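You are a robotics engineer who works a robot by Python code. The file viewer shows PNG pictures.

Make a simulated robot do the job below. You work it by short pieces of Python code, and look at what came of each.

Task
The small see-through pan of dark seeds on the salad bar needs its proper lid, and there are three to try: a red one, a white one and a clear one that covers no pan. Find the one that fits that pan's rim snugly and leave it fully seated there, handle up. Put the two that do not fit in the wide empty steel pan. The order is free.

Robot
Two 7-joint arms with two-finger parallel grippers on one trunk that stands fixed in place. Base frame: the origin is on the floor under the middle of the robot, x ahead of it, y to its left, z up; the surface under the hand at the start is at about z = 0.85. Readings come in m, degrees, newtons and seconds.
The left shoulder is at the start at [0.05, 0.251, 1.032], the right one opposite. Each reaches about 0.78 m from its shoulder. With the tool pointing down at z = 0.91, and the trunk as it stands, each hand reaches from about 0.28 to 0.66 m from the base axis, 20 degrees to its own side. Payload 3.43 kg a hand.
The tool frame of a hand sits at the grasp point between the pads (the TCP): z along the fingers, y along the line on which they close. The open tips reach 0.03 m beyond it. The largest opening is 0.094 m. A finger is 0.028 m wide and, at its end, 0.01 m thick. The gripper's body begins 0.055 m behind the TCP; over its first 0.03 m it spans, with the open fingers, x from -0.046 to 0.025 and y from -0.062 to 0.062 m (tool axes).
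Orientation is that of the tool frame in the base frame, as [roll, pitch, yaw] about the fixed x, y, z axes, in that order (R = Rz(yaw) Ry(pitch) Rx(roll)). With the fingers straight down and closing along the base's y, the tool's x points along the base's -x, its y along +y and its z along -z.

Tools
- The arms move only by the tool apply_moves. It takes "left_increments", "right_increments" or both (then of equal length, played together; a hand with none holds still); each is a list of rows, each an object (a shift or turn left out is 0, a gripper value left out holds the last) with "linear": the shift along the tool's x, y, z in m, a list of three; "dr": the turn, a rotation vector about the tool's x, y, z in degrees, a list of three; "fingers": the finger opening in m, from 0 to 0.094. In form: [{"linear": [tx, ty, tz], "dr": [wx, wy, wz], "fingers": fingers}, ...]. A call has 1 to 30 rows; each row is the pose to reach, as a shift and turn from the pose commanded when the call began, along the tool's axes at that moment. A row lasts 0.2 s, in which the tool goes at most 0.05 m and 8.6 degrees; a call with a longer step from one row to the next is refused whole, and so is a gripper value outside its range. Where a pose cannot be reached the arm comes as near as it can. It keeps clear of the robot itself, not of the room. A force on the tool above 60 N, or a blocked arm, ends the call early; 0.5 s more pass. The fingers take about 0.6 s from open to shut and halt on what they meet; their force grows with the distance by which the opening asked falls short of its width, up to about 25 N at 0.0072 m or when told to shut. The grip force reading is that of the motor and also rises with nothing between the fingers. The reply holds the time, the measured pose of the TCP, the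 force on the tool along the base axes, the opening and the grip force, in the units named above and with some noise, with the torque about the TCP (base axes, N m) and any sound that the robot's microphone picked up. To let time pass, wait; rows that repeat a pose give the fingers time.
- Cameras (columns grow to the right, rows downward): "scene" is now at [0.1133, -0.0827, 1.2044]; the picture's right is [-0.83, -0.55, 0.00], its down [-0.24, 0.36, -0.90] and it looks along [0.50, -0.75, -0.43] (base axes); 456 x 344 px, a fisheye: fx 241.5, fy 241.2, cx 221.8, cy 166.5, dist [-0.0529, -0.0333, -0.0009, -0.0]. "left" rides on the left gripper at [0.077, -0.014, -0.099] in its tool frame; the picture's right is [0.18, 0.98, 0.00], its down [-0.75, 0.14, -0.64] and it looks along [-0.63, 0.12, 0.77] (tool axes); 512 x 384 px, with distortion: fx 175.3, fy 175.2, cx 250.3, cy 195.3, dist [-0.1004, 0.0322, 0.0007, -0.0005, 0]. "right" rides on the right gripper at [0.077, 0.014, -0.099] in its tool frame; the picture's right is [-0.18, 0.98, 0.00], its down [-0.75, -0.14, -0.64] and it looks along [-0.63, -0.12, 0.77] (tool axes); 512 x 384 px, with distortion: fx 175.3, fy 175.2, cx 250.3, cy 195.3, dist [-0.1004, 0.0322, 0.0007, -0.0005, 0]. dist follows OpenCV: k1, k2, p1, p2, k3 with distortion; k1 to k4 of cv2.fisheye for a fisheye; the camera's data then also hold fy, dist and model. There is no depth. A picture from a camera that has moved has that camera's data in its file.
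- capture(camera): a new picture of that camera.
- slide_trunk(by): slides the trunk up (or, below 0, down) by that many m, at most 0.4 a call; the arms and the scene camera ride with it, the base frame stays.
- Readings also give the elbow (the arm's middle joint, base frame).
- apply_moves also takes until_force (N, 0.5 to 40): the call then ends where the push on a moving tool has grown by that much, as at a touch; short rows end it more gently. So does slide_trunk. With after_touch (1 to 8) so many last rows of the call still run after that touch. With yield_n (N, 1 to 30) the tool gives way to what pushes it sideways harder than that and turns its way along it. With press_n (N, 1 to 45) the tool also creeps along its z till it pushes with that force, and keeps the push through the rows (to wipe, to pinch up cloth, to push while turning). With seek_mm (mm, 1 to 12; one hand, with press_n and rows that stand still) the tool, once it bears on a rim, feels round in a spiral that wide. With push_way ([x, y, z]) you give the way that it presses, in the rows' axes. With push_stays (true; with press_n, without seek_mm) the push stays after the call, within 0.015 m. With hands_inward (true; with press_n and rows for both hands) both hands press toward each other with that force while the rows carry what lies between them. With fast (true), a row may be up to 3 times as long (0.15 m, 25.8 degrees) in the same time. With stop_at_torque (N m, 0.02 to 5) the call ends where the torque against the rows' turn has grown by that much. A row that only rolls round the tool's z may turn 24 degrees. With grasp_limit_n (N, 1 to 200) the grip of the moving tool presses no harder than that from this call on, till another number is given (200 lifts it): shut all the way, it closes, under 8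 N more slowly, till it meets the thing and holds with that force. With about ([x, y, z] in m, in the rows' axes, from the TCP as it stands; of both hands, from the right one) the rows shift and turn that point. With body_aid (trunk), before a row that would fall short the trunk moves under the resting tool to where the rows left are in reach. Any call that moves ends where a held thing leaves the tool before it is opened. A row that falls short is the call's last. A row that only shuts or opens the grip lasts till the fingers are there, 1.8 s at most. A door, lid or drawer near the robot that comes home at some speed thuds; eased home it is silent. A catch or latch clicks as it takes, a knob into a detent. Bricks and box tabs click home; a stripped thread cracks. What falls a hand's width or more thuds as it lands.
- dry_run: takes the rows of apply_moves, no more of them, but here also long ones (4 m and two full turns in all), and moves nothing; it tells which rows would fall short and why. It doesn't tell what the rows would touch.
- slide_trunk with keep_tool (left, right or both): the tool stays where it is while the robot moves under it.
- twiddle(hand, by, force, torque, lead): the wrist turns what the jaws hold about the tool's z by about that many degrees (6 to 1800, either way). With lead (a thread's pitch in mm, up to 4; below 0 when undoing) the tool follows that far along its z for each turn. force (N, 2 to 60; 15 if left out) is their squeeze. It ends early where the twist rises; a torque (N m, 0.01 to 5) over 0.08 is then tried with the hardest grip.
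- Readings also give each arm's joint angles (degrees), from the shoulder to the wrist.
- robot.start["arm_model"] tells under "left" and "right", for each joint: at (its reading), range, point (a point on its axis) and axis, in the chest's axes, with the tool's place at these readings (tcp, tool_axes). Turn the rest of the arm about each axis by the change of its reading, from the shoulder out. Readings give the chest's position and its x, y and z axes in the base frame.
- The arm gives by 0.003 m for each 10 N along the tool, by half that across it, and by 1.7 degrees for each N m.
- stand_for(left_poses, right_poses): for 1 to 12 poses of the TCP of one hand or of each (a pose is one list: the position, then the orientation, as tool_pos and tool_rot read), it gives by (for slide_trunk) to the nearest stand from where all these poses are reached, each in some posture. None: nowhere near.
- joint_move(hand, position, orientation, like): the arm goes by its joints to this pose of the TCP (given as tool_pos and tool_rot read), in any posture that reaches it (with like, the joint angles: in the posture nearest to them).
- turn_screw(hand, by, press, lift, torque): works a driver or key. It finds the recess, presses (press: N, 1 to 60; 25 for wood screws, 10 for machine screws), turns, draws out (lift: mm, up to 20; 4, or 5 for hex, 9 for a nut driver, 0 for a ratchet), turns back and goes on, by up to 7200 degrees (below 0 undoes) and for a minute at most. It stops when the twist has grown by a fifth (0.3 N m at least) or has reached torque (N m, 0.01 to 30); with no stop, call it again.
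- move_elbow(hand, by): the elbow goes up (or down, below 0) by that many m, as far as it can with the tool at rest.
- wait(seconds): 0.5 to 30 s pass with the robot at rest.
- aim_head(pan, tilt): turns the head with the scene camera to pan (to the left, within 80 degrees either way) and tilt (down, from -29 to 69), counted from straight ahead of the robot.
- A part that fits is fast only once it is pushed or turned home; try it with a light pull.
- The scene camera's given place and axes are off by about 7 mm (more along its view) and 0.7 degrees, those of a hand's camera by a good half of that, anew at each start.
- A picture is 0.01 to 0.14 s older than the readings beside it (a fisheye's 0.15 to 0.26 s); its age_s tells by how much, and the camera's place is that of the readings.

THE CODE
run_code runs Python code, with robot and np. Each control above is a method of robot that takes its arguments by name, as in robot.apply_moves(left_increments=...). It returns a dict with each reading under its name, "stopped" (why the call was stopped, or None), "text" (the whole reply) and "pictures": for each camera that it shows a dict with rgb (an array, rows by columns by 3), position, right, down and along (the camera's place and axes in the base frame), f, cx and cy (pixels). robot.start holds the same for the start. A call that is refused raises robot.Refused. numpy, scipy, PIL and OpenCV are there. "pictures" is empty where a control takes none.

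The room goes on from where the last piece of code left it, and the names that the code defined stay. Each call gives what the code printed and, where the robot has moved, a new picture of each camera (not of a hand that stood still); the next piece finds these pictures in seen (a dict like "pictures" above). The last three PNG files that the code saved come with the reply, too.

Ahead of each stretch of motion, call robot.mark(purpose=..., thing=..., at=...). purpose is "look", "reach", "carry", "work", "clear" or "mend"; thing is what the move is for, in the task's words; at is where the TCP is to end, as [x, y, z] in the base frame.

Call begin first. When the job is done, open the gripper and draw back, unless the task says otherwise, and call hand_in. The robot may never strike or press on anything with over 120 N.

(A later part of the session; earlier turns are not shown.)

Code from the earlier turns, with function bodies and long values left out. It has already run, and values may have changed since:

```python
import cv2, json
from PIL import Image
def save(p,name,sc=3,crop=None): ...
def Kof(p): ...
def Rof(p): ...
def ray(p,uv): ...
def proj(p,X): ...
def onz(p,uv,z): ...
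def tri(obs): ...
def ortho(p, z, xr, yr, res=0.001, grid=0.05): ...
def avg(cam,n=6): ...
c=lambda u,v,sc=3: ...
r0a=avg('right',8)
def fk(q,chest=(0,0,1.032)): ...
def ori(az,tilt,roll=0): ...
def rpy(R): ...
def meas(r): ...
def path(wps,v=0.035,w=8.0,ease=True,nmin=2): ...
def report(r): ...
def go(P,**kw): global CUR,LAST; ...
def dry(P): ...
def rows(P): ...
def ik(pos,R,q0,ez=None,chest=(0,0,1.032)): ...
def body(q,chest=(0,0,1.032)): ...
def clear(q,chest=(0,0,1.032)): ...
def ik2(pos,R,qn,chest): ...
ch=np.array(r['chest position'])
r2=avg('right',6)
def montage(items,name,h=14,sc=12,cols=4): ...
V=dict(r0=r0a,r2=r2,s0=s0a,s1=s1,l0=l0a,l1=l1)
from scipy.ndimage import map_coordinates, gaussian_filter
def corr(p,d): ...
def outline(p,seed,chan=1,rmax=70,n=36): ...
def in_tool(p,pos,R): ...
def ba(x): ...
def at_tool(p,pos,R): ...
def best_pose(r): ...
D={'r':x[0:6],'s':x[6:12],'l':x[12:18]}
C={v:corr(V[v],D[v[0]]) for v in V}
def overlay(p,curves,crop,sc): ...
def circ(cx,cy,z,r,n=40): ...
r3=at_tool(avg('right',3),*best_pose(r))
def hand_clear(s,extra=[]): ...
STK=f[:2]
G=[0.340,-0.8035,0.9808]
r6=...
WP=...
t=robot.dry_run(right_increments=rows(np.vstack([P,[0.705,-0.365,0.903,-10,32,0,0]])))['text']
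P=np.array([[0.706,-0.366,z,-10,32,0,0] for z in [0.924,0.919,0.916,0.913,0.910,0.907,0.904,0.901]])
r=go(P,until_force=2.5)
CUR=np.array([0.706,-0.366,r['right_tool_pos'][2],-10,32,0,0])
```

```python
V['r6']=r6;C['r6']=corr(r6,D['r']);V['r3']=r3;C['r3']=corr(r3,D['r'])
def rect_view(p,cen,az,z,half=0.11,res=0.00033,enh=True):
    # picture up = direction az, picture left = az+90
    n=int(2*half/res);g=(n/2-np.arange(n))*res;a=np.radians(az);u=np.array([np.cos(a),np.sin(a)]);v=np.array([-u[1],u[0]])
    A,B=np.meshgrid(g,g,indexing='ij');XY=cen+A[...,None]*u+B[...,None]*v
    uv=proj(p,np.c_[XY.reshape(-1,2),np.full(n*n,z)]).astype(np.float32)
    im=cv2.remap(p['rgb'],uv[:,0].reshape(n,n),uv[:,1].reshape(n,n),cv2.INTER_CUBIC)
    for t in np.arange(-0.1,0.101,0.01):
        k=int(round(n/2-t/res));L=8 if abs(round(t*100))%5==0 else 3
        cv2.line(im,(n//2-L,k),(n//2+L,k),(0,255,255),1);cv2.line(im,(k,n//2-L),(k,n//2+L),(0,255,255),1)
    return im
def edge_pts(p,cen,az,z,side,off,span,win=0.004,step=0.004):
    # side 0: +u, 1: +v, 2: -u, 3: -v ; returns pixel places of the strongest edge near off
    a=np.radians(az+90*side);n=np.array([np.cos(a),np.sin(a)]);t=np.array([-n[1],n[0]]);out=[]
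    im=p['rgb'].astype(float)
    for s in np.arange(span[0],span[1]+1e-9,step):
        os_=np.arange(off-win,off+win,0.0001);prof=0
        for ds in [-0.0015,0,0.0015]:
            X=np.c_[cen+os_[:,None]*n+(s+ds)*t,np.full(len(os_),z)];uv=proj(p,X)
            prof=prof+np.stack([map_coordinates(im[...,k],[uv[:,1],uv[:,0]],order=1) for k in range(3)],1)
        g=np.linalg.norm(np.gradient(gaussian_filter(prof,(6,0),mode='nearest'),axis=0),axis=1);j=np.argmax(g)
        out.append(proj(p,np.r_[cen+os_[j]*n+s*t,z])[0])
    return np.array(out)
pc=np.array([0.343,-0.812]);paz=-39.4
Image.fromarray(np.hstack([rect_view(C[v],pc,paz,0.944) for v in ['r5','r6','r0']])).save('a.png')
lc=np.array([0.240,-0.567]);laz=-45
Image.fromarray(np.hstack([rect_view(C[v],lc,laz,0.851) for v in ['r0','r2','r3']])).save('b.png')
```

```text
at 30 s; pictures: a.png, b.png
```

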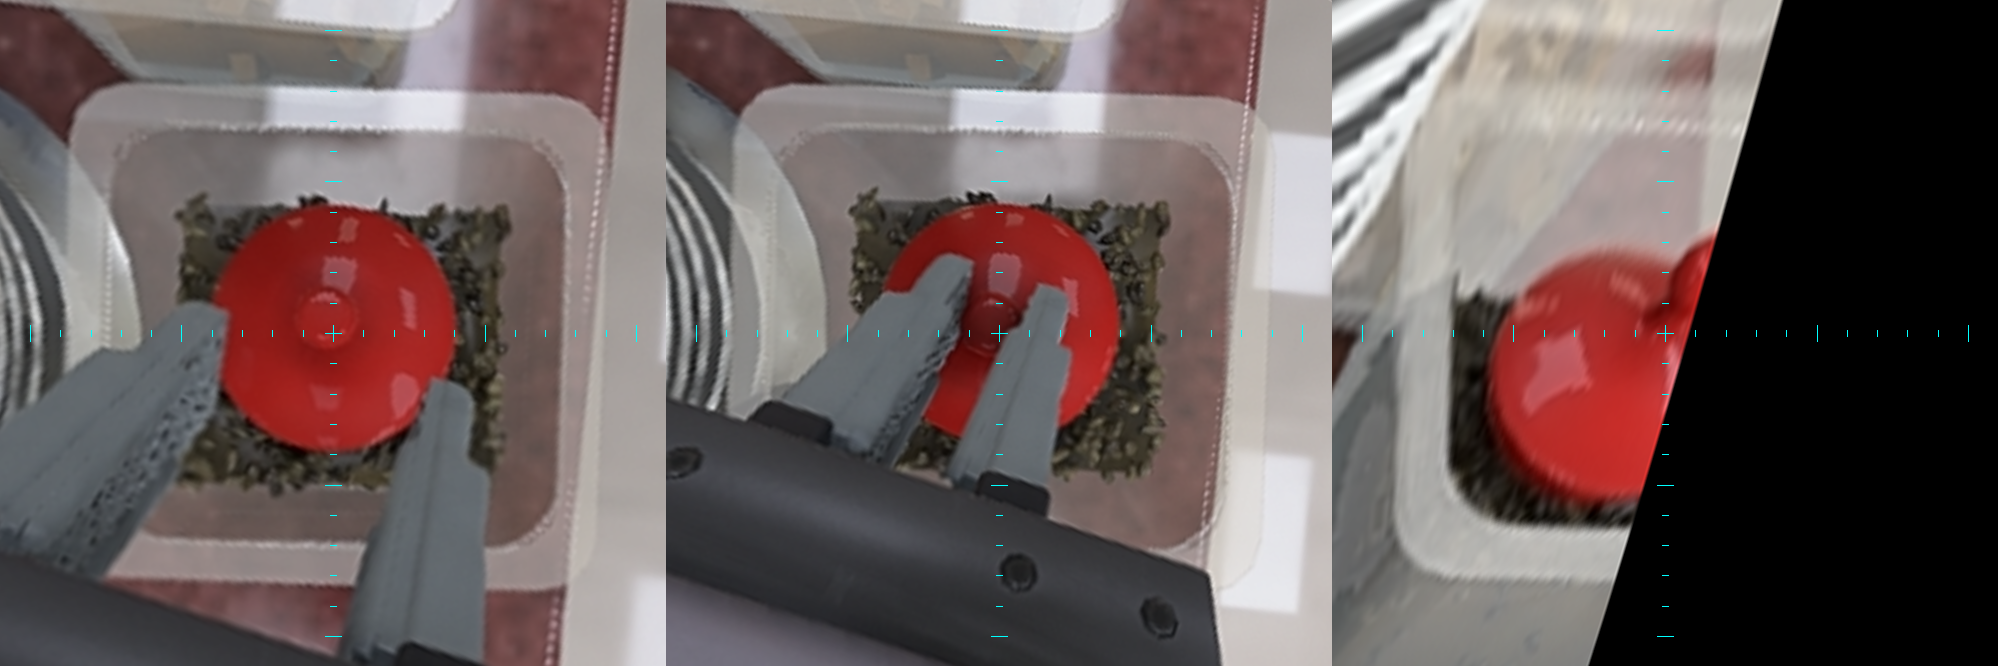

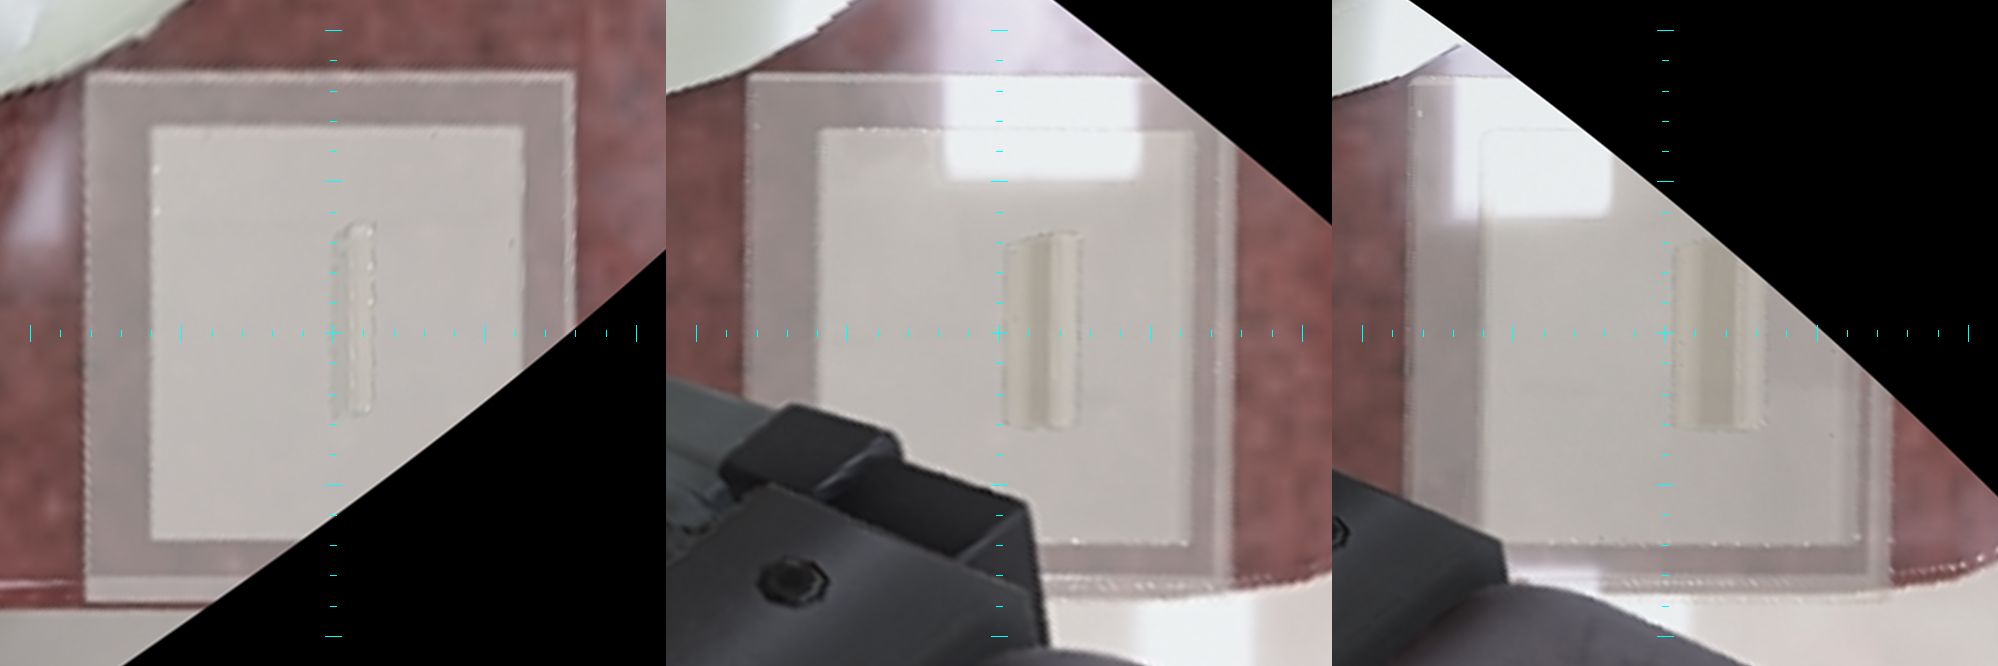

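```python
print('post',tri([(C['s0'],c(790,453)),(C['r0'],c(278,492)),(C['s1'],c(785,545))]))
UP=[[0.706,-0.366,CUR[2],-10,32,0,0.045],[0.704,-0.366,0.922,-10,32,0,0.045],[0.695,-0.364,0.95,-10,32,0,0.05],[0.675,-0.36,0.978,-10,32,0,0.055]]
WP=[[0.57,-0.35,1.0,-2,29,0,0.07],[0.41,-0.385,0.995,12,25,0,0.082],[0.28,-0.48,0.975,32,24,0,0.082],[0.234,-0.572,0.94,45,24,0,0.082]]
NX=[[0.236,-0.571,0.891,45,24,0,0.082],[0.225,-0.577,0.93,45,24,0,0.082],[0.195,-0.63,1.0,10,24,0,0.082],[0.225,-0.735,1.035,-30,24,0,0.082],[0.335,-0.808,1.02,-41,24,0,0.082],[0.339,-0.808,0.985,-41,24,0,0.082]]
dry(np.array(UP+WP+NX))
print([round(hand_clear(np.array(s)),3) for s in UP+WP+NX])
q=np.array(LAST['right_joint angles'])
for s in WP+NX:
    q,e=ik2(np.array(s[:3]),ori(*s[3:6]),q,ch);print(q.round(0),round(e,4),fk(q,ch)[2][3].round(3))
```

```text
post (array([ 0.3827, -0.6926,  0.9294]), [array([0.6, 0.3]), array([1.3, 0.1]), array([-0.1, -0.7])])
every row is in reach
[np.float64(0.123), np.float64(0.122), np.float64(0.119), np.float64(0.114), np.float64(0.094), np.float64(0.076), np.float64(0.091), np.float64(0.099), np.float64(0.097), np.float64(0.106), np.float64(0.129), np.float64(0.133), np.float64(0.062), np.float64(0.059)]
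[  89.   57.  -82.   91. -108.   74.   37.] 0.0 [ 0.229 -0.49   1.131]
[ 86.  87. -79. 122. -96.  73.  23.] 0.0 [ 0.085 -0.548  1.133]
[ 83. 119. -82. 123. -75.  69. -30.] 0.0001 [-0.074 -0.522  1.148]
[ 74. 121. -87. 103. -61.  69. -70.] 0.0 [-0.082 -0.516  1.169]
[ 62. 118. -90. 101. -55.  56. -77.] 0.0 [-0.058 -0.523  1.189]
[ 64. 122. -85. 102. -55.  63. -76.] 0.0 [-0.077 -0.513  1.195]
[ 87. 130. -81. 102. -72.  77. -39.] 0.0001 [-0.125 -0.492  1.144]
[ 73. 119. -70.  83. -81.  72.  -4.] 0.0 [-0.069 -0.521  1.174]
[  89.   87.  -72.   44. -102.   78.   -3.] 0.0 [ 0.087 -0.547  1.137]
[ 84.  87. -75.  45. -95.  72.  -2.] 0.0 [ 0.084 -0.548  1.133]
at 30 s; pictures: scene
```

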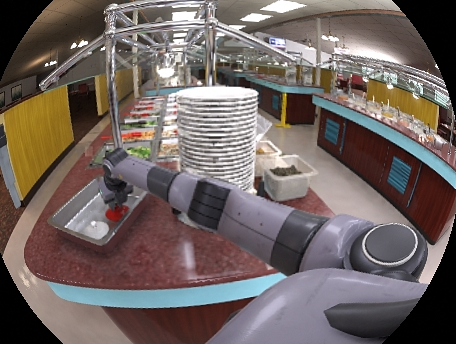

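```python
robot.mark(purpose="clear",thing="red lid",at=UP[-1][:3])
r=go(np.array(UP))
P=path(WP,v=0.04)
t=robot.dry_run(right_increments=rows(P))['text'];print(len(P),t,min(hand_clear(s) for s in P))
if 'every row' in t and r['stopped'] is None:
    robot.mark(purpose="reach",thing="clear lid",at=[0.236,-0.571,0.892])
    r=go(P)
    r8=at_tool(avg('right',8),*best_pose(r));s8=avg('scene',6);V['r8']=r8;C['r8']=corr(r8,D['r'])
    save(r8,'a.png',3);save(s8,'b.png',3)
    Image.fromarray(np.hstack([rect_view(C['r8'],lc,laz,z) for z in [0.848,0.872]])).save('c.png')
```

```text
t 31.9 stopped None pos [ 0.6735 -0.3602  0.9798] err [-0.0015 -0.0002  0.0018] rot err [-0.08  0.01 -0.05]
 F [-0.5, -0.9, 0.2] M [0.0, 0.0, 0.0] w 0.0544 gf 0.0 q [73.8, 33.1, -52.1, 57.5, -131.8, 76.8, 25.7] elbow [0.2995, -0.4029, 1.0725] chest [-0.0006, 0.0007, 1.132]
16 every row is in reach 0.07554644909744415
t 35.5 stopped None pos [ 0.234  -0.5719  0.9407] err [0.     0.0001 0.0007] rot err [ 0.14 -0.14  0.3 ]
 F [-0.5, -0.1, -0.5] M [-0.02, 0.0, 0.03] w 0.0818 gf 0.1 q [61.6, 121.8, -81.5, 102.6, -54.0, 63.1, -74.9] elbow [-0.0693, -0.5128, 1.2045] chest [-0.0006, 0.0008, 1.1321]
at 35 s; pictures: scene, right, a.png, b.png, c.png
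```

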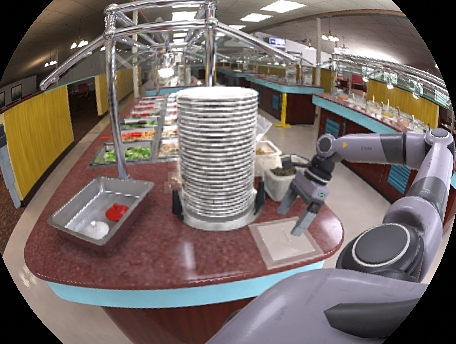

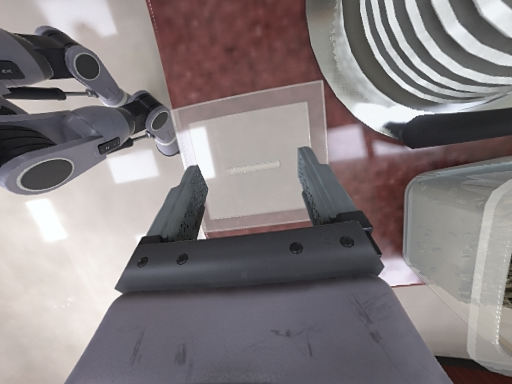

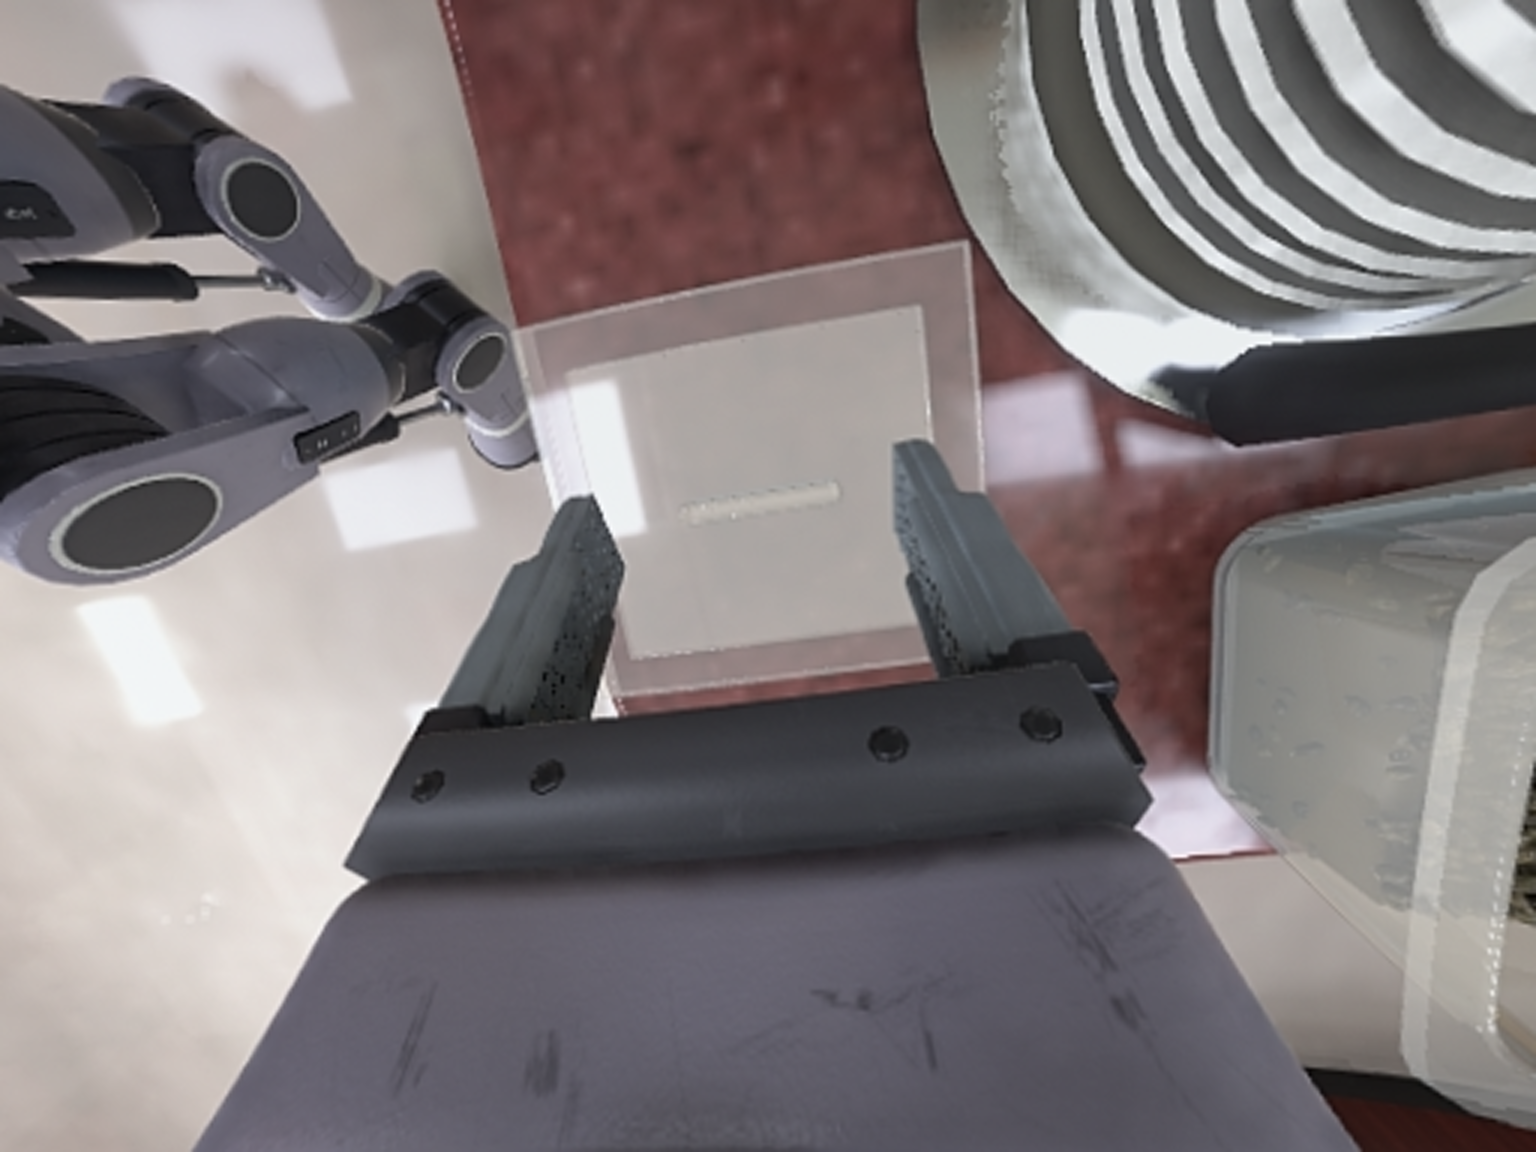

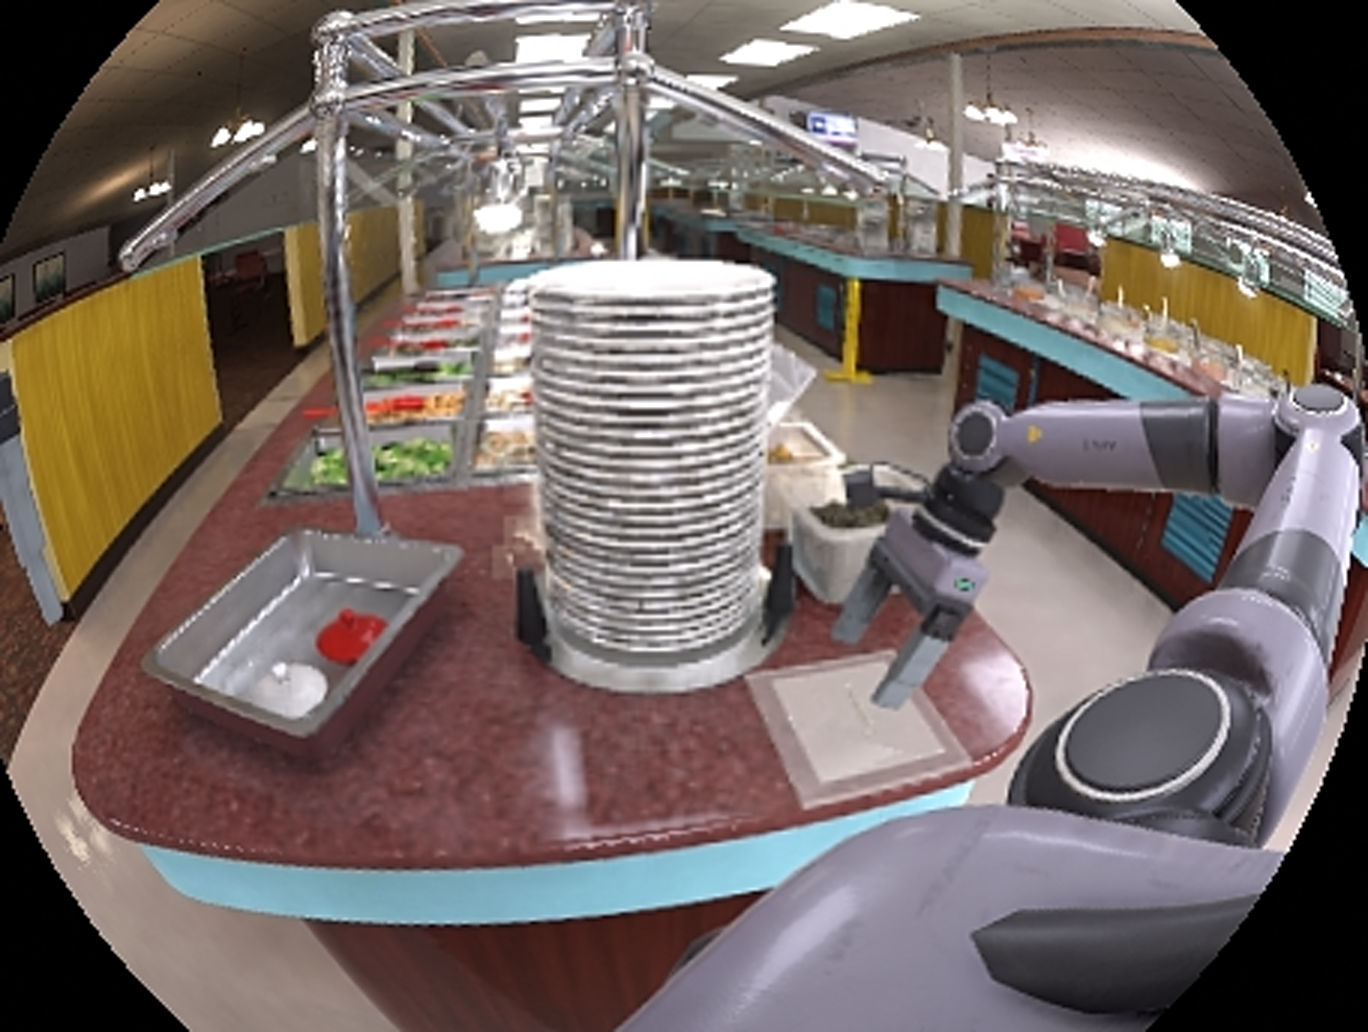

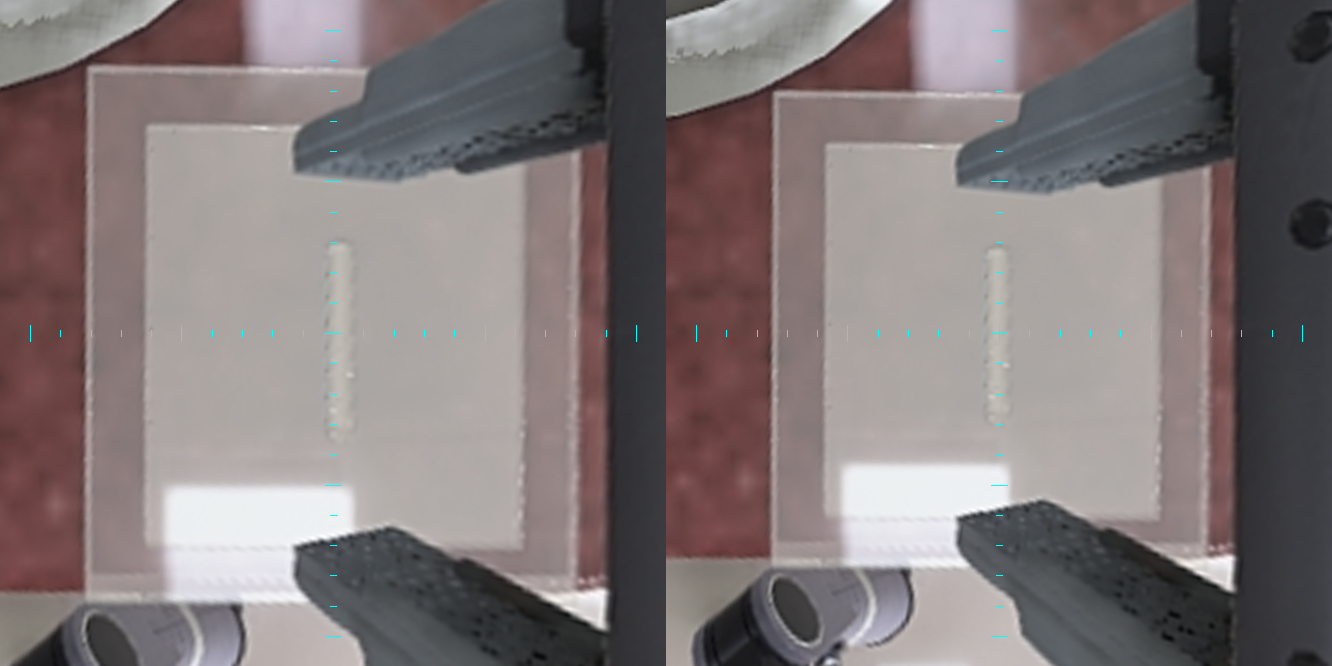

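```python
G=[0.2360,-0.5705,0.8900]
robot.mark(purpose="reach",thing="clear lid",at=G)
P=path([G+[44.8,24,0,0.076]],v=0.018)
P=np.vstack([P,[G+[44.8,24,0,0.0]]])
r=go(P)
r9=at_tool(avg('right',8),*best_pose(r));s9=avg('scene',6);V['r9']=r9;C['r9']=corr(r9,D['r'])
save(r9,'a.png',4,(120,30,400,260));save(s9,'b.png',9,(240,175,345,280))
Image.fromarray(np.hstack([rect_view(C['r9'],lc,laz,z) for z in [0.848,0.870]])).save('c.png')
```

```text
t 37.9 stopped None pos [ 0.236  -0.571   0.8915] err [ 0.     -0.0005  0.0015] rot err [ 0.14 -0.14 -0.1 ]
 F [0.2, -0.3, 0.4] M [0.04, -0.02, -0.02] w 0.0591 gf 24.8 q [61.2, 118.2, -89.2, 101.2, -54.2, 55.2, -77.6] elbow [-0.0576, -0.521, 1.1908] chest [-0.0006, 0.0008, 1.1321]
at 38 s; pictures: scene, right, a.png, b.png, c.png
```

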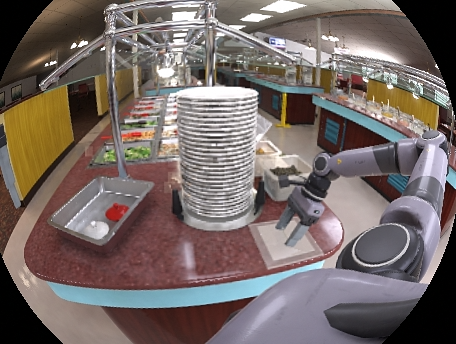

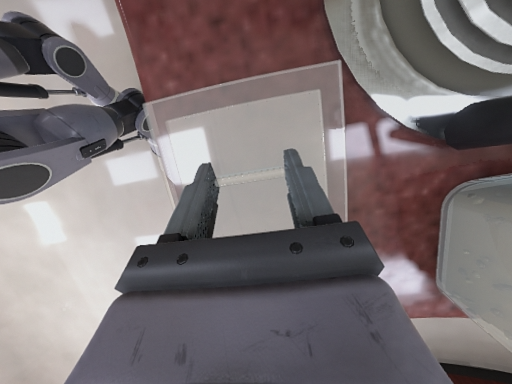

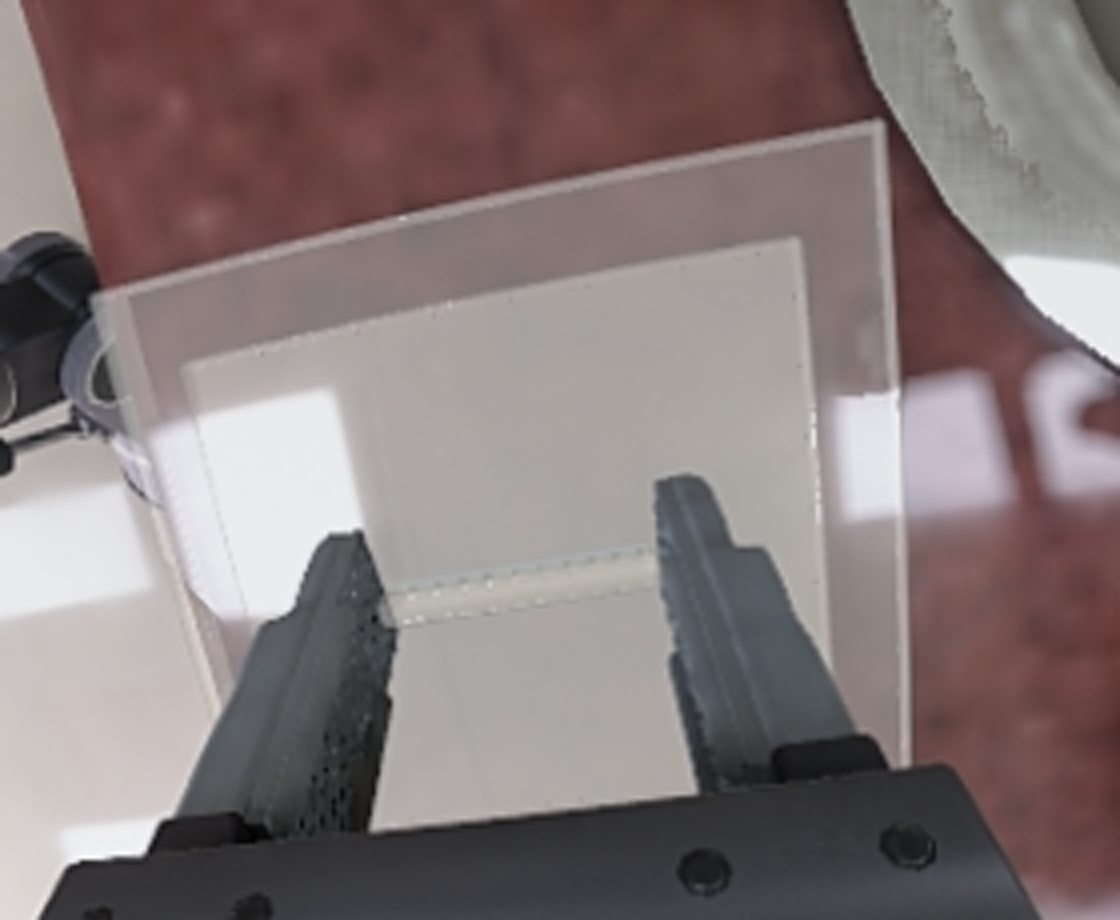

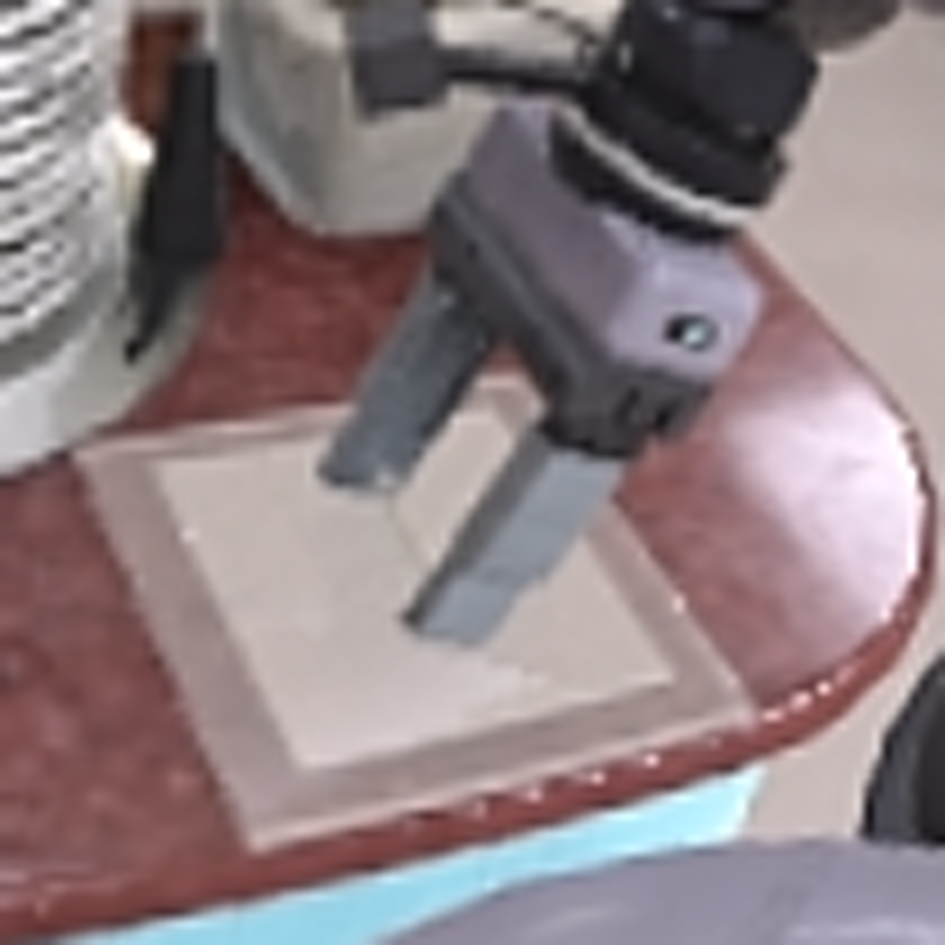

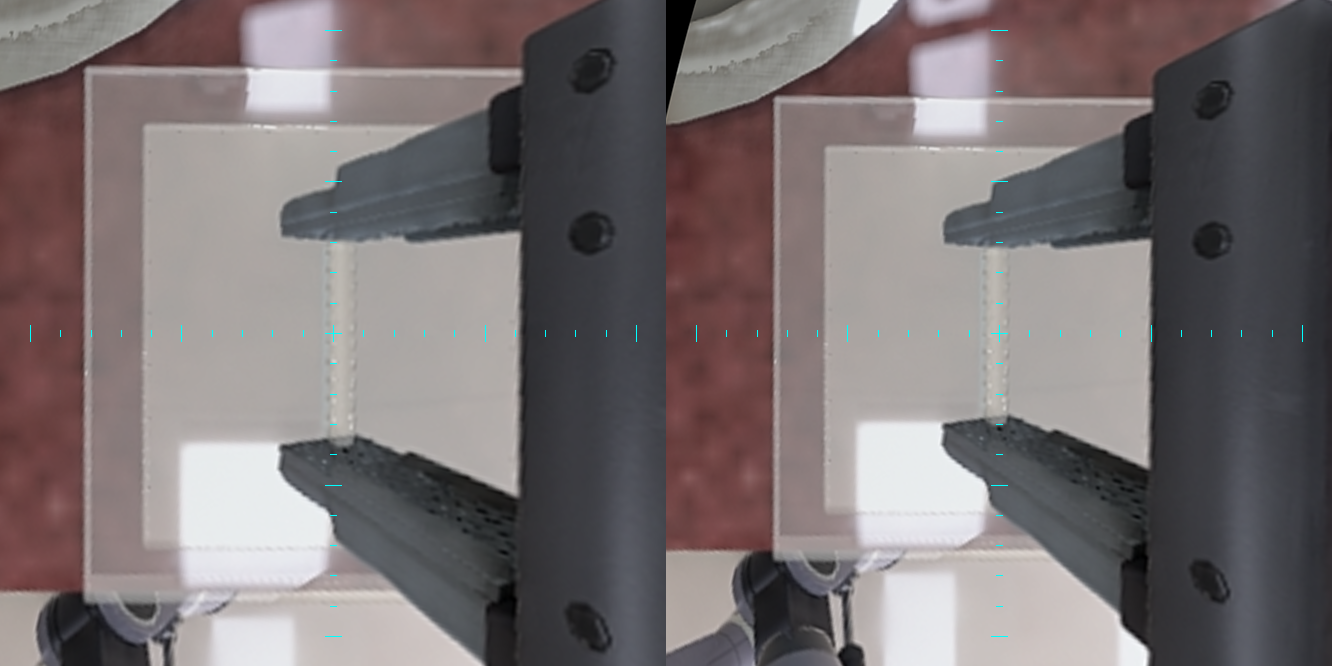

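```python
pc=np.array([0.3419,-0.8117]);paz=-40.8
def lid_outline(s,off=0.006,dz=-0.046):
    a=np.radians(s[3]);u=np.array([np.cos(a),np.sin(a)]);v=np.array([-u[1],u[0]]);cc=s[:2]+off*u;t=np.linspace(-1,1,21)[:,None]
    Q=np.vstack([cc+0.081*u+0.088*t*v,cc-0.081*u+0.088*t*v,cc+0.081*t*u+0.088*v,cc+0.081*t*u-0.088*v]);return np.c_[Q,np.full(len(Q),s[2]+dz)]
rim=lid_outline(np.r_[pc,0.944,paz],0,0)
WP=[[0.230,-0.573,0.925,44,24,0,0],[0.198,-0.615,1.005,12,24,0,0],[0.225,-0.73,1.035,-28,24,0,0],[0.31,-0.795,1.032,-40.8,24,0,0],[0.3374,-0.8078,1.012,-40.8,24,0,0]]
P=path(WP,v=0.028,w=7)
ok=True
for s in P:
    L=lid_outline(s);ds=np.linalg.norm(L[:,:2]-STK,axis=1).min()-0.115;dp=np.linalg.norm(L-[0.383,-0.693,min(0.93,L[0,2])],axis=1).min();dr_=np.linalg.norm(L[:,None]-rim[None],axis=2).min()
    print(s[:4].round(3),round(ds,3),round(dp,3),round(dr_,3));ok&=ds>0.03 and dp>0.04 and dr_>0.018
t=robot.dry_run(right_increments=rows(P))['text'];print(t,ok)
if ok and 'every row' in t:
    robot.mark(purpose="carry",thing="clear lid",at=[0.3374,-0.8078,0.99])
    r=go(P)
    r10=at_tool(avg('right',8),*best_pose(r));s10=avg('scene',8);V['r10']=r10;C['r10']=corr(r10,D['r'])
    save(r10,'a.png',4,(120,30,400,260));save(s10,'b.png',12,(245,115,335,205))
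    Image.fromarray(np.hstack([rect_view(C['r10'],pc,paz,z) for z in [0.944,r10['tool'][0][2]-(r9['tool'][0][2]-0.848)]])).save('c.png')
```

```text
[ 0.234 -0.571  0.902 44.689] 0.039 0.103 0.113
[ 0.23  -0.573  0.924 44.031] 0.041 0.105 0.098
[ 0.221 -0.579  0.95  39.852] 0.046 0.103 0.084
[ 0.212 -0.587  0.97  32.876] 0.054 0.094 0.072
[ 0.205 -0.595  0.984 25.895] 0.065 0.084 0.057
[ 0.2   -0.604  0.996 18.915] 0.078 0.082 0.043
[ 0.198 -0.615  1.005 11.935] 0.093 0.087 0.037
[ 0.199 -0.629  1.013  4.955] 0.1 0.098 0.032
[ 0.201 -0.647  1.019 -2.025] 0.098 0.106 0.031
[ 0.205 -0.666  1.025 -9.005] 0.085 0.105 0.035
[  0.21   -0.687   1.03  -15.986] 0.069 0.097 0.04
[  0.218  -0.711   1.034 -22.966] 0.059 0.082 0.044
[  0.228  -0.736   1.035 -29.491] 0.057 0.069 0.045
[  0.248  -0.756   1.035 -34.313] 0.054 0.071 0.045
[  0.271  -0.772   1.034 -37.873] 0.054 0.072 0.044
[  0.295  -0.786   1.033 -40.233] 0.053 0.07 0.043
[  0.319  -0.8     1.029 -40.8  ] 0.048 0.063 0.039
[  0.332  -0.805   1.018 -40.8  ] 0.044 0.052 0.028
[  0.337  -0.808   1.012 -40.8  ] 0.042 0.046 0.022
every row is in reach True
t 42.2 stopped None pos [ 0.3382 -0.81    1.0129] err [ 0.0008 -0.0022  0.0009] rot err [-0.    0.14  0.06]
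 F [0.0, 0.0, -0.7] M [0.0, -0.04, 0.02] w 0.0591 gf 25.4 q [-17.2, 104.6, -3.4, 43.5, -63.1, 62.4, -5.4] elbow [0.0896, -0.5378, 1.1942] chest [0.0008, 0.0003, 1.1323]
at 42 s; pictures: scene, right, a.png, b.png, c.png
```

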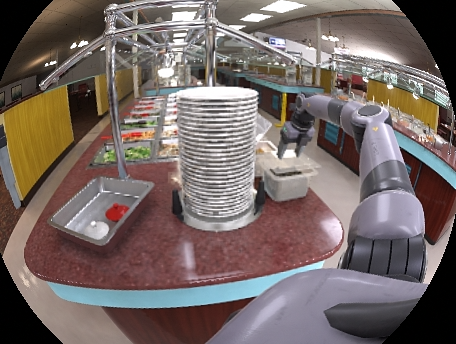

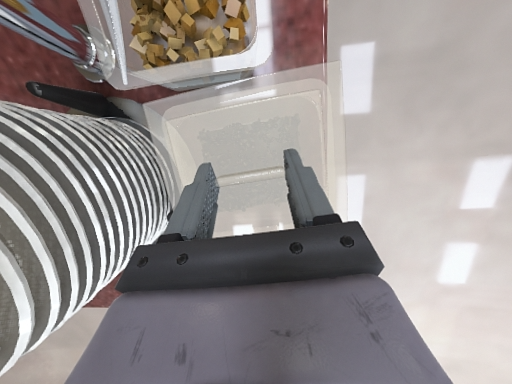

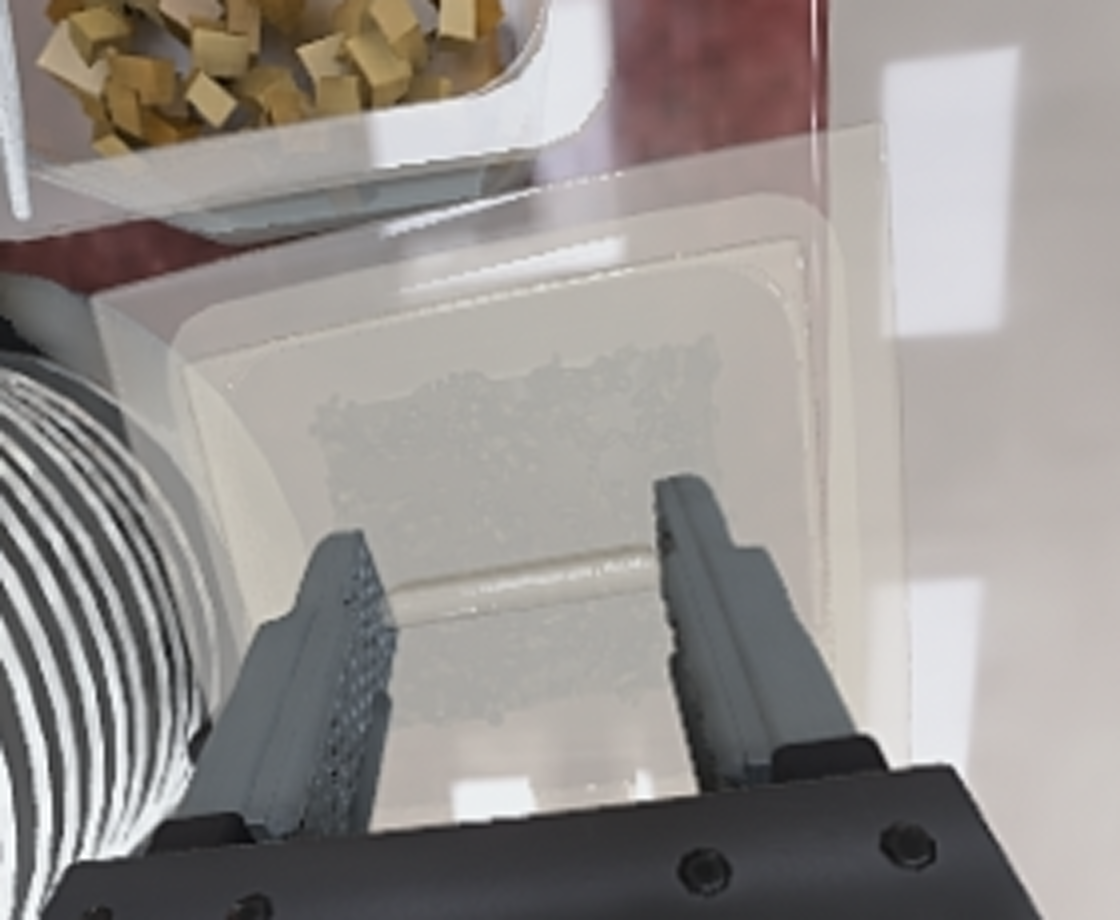

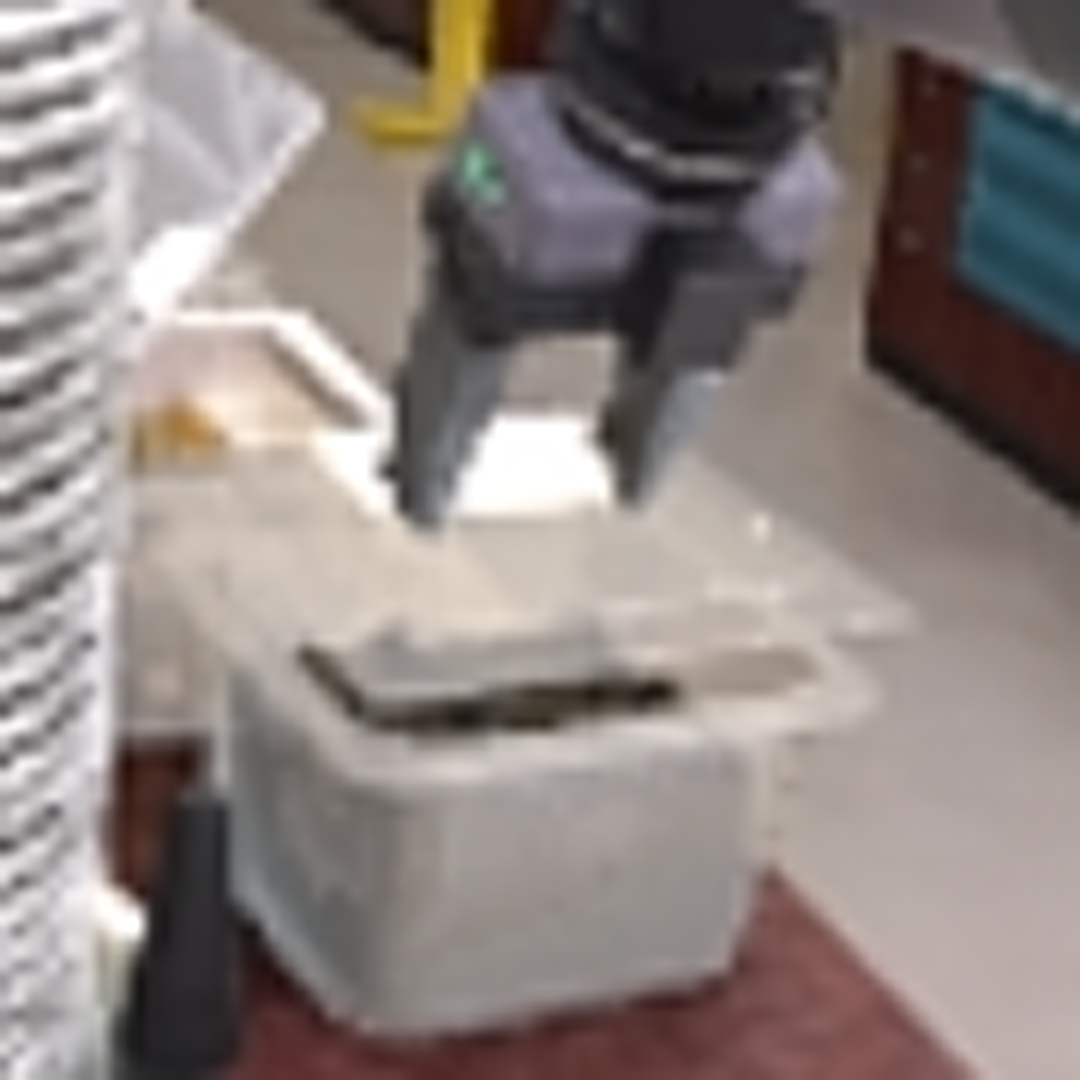

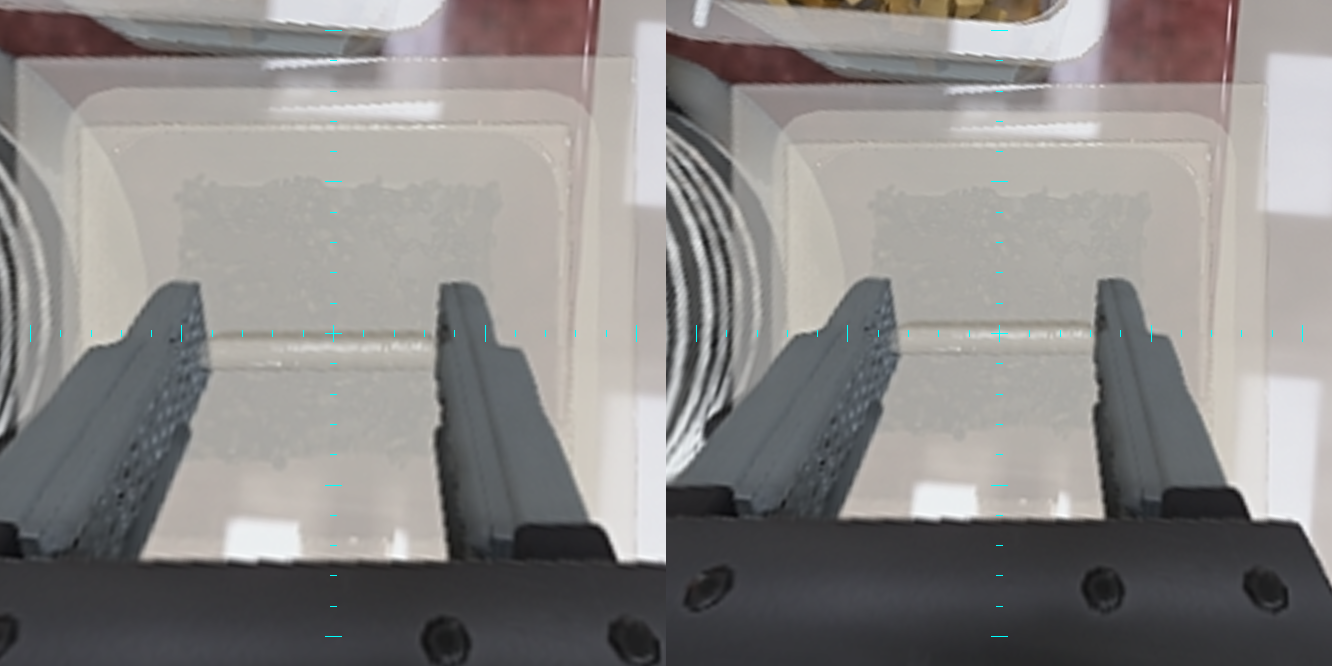

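```python
xy=[0.3363,-0.8069]
robot.mark(purpose="carry",thing="clear lid",at=xy+[0.99])
P=np.array([xy+[z,-41.0,24,0,0] for z in [1.006,1.001,0.997,0.994,0.992,0.990,0.988,0.986,0.984,0.982,0.980]])
r=go(P,until_force=3)
CUR[2]=r['right_tool_pos'][2] if r['stopped'] else CUR[2]
r11=at_tool(avg('right',8),*best_pose(r));s11=avg('scene',8);C['r11']=corr(r11,D['r'])
save(r11,'a.png',4,(120,30,400,260));save(s11,'b.png',12,(245,115,335,205))
Image.fromarray(rect_view(C['r11'],pc,paz,0.945,res=0.0002)).save('c.png')
print(r['text'][-300:])
```

```text
t 44.4 stopped stopped in row 8 (right hand): the force on the tool changed by as much as was asked; the commanded pose now lies on the row's line, as far along as the tool got pos [ 0.3374 -0.8077  0.9921] err [ 0.0011 -0.0008  0.0121] rot err [-0.2  -0.23  0.2 ]
 F [0.4, 0.7, 0.2] M [0.03, 0.0, -0.02] w 0.0591 gf 24.8 q [-15.0, 102.5, -5.9, 45.8, -64.6, 59.7, -4.4] elbow [0.0863, -0.5426, 1.1885] chest [0.0009, 0.0005, 1.1323]
st position: [0.0009, 0.0005, 1.1323]
chest axes: [[1.0, 0.0, 0.0], [0.0, 1.0, -0.0001], [0.0, 0.0001, 1.0]]
head pan, tilt: [-56.4, 25.7]
stopped in row 8 (right hand): the force on the tool changed by as much as was asked; the commanded pose now lies on the row's line, as far along as the tool got
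at 44 s; pictures: scene, right, a.png, b.png, c.png
```

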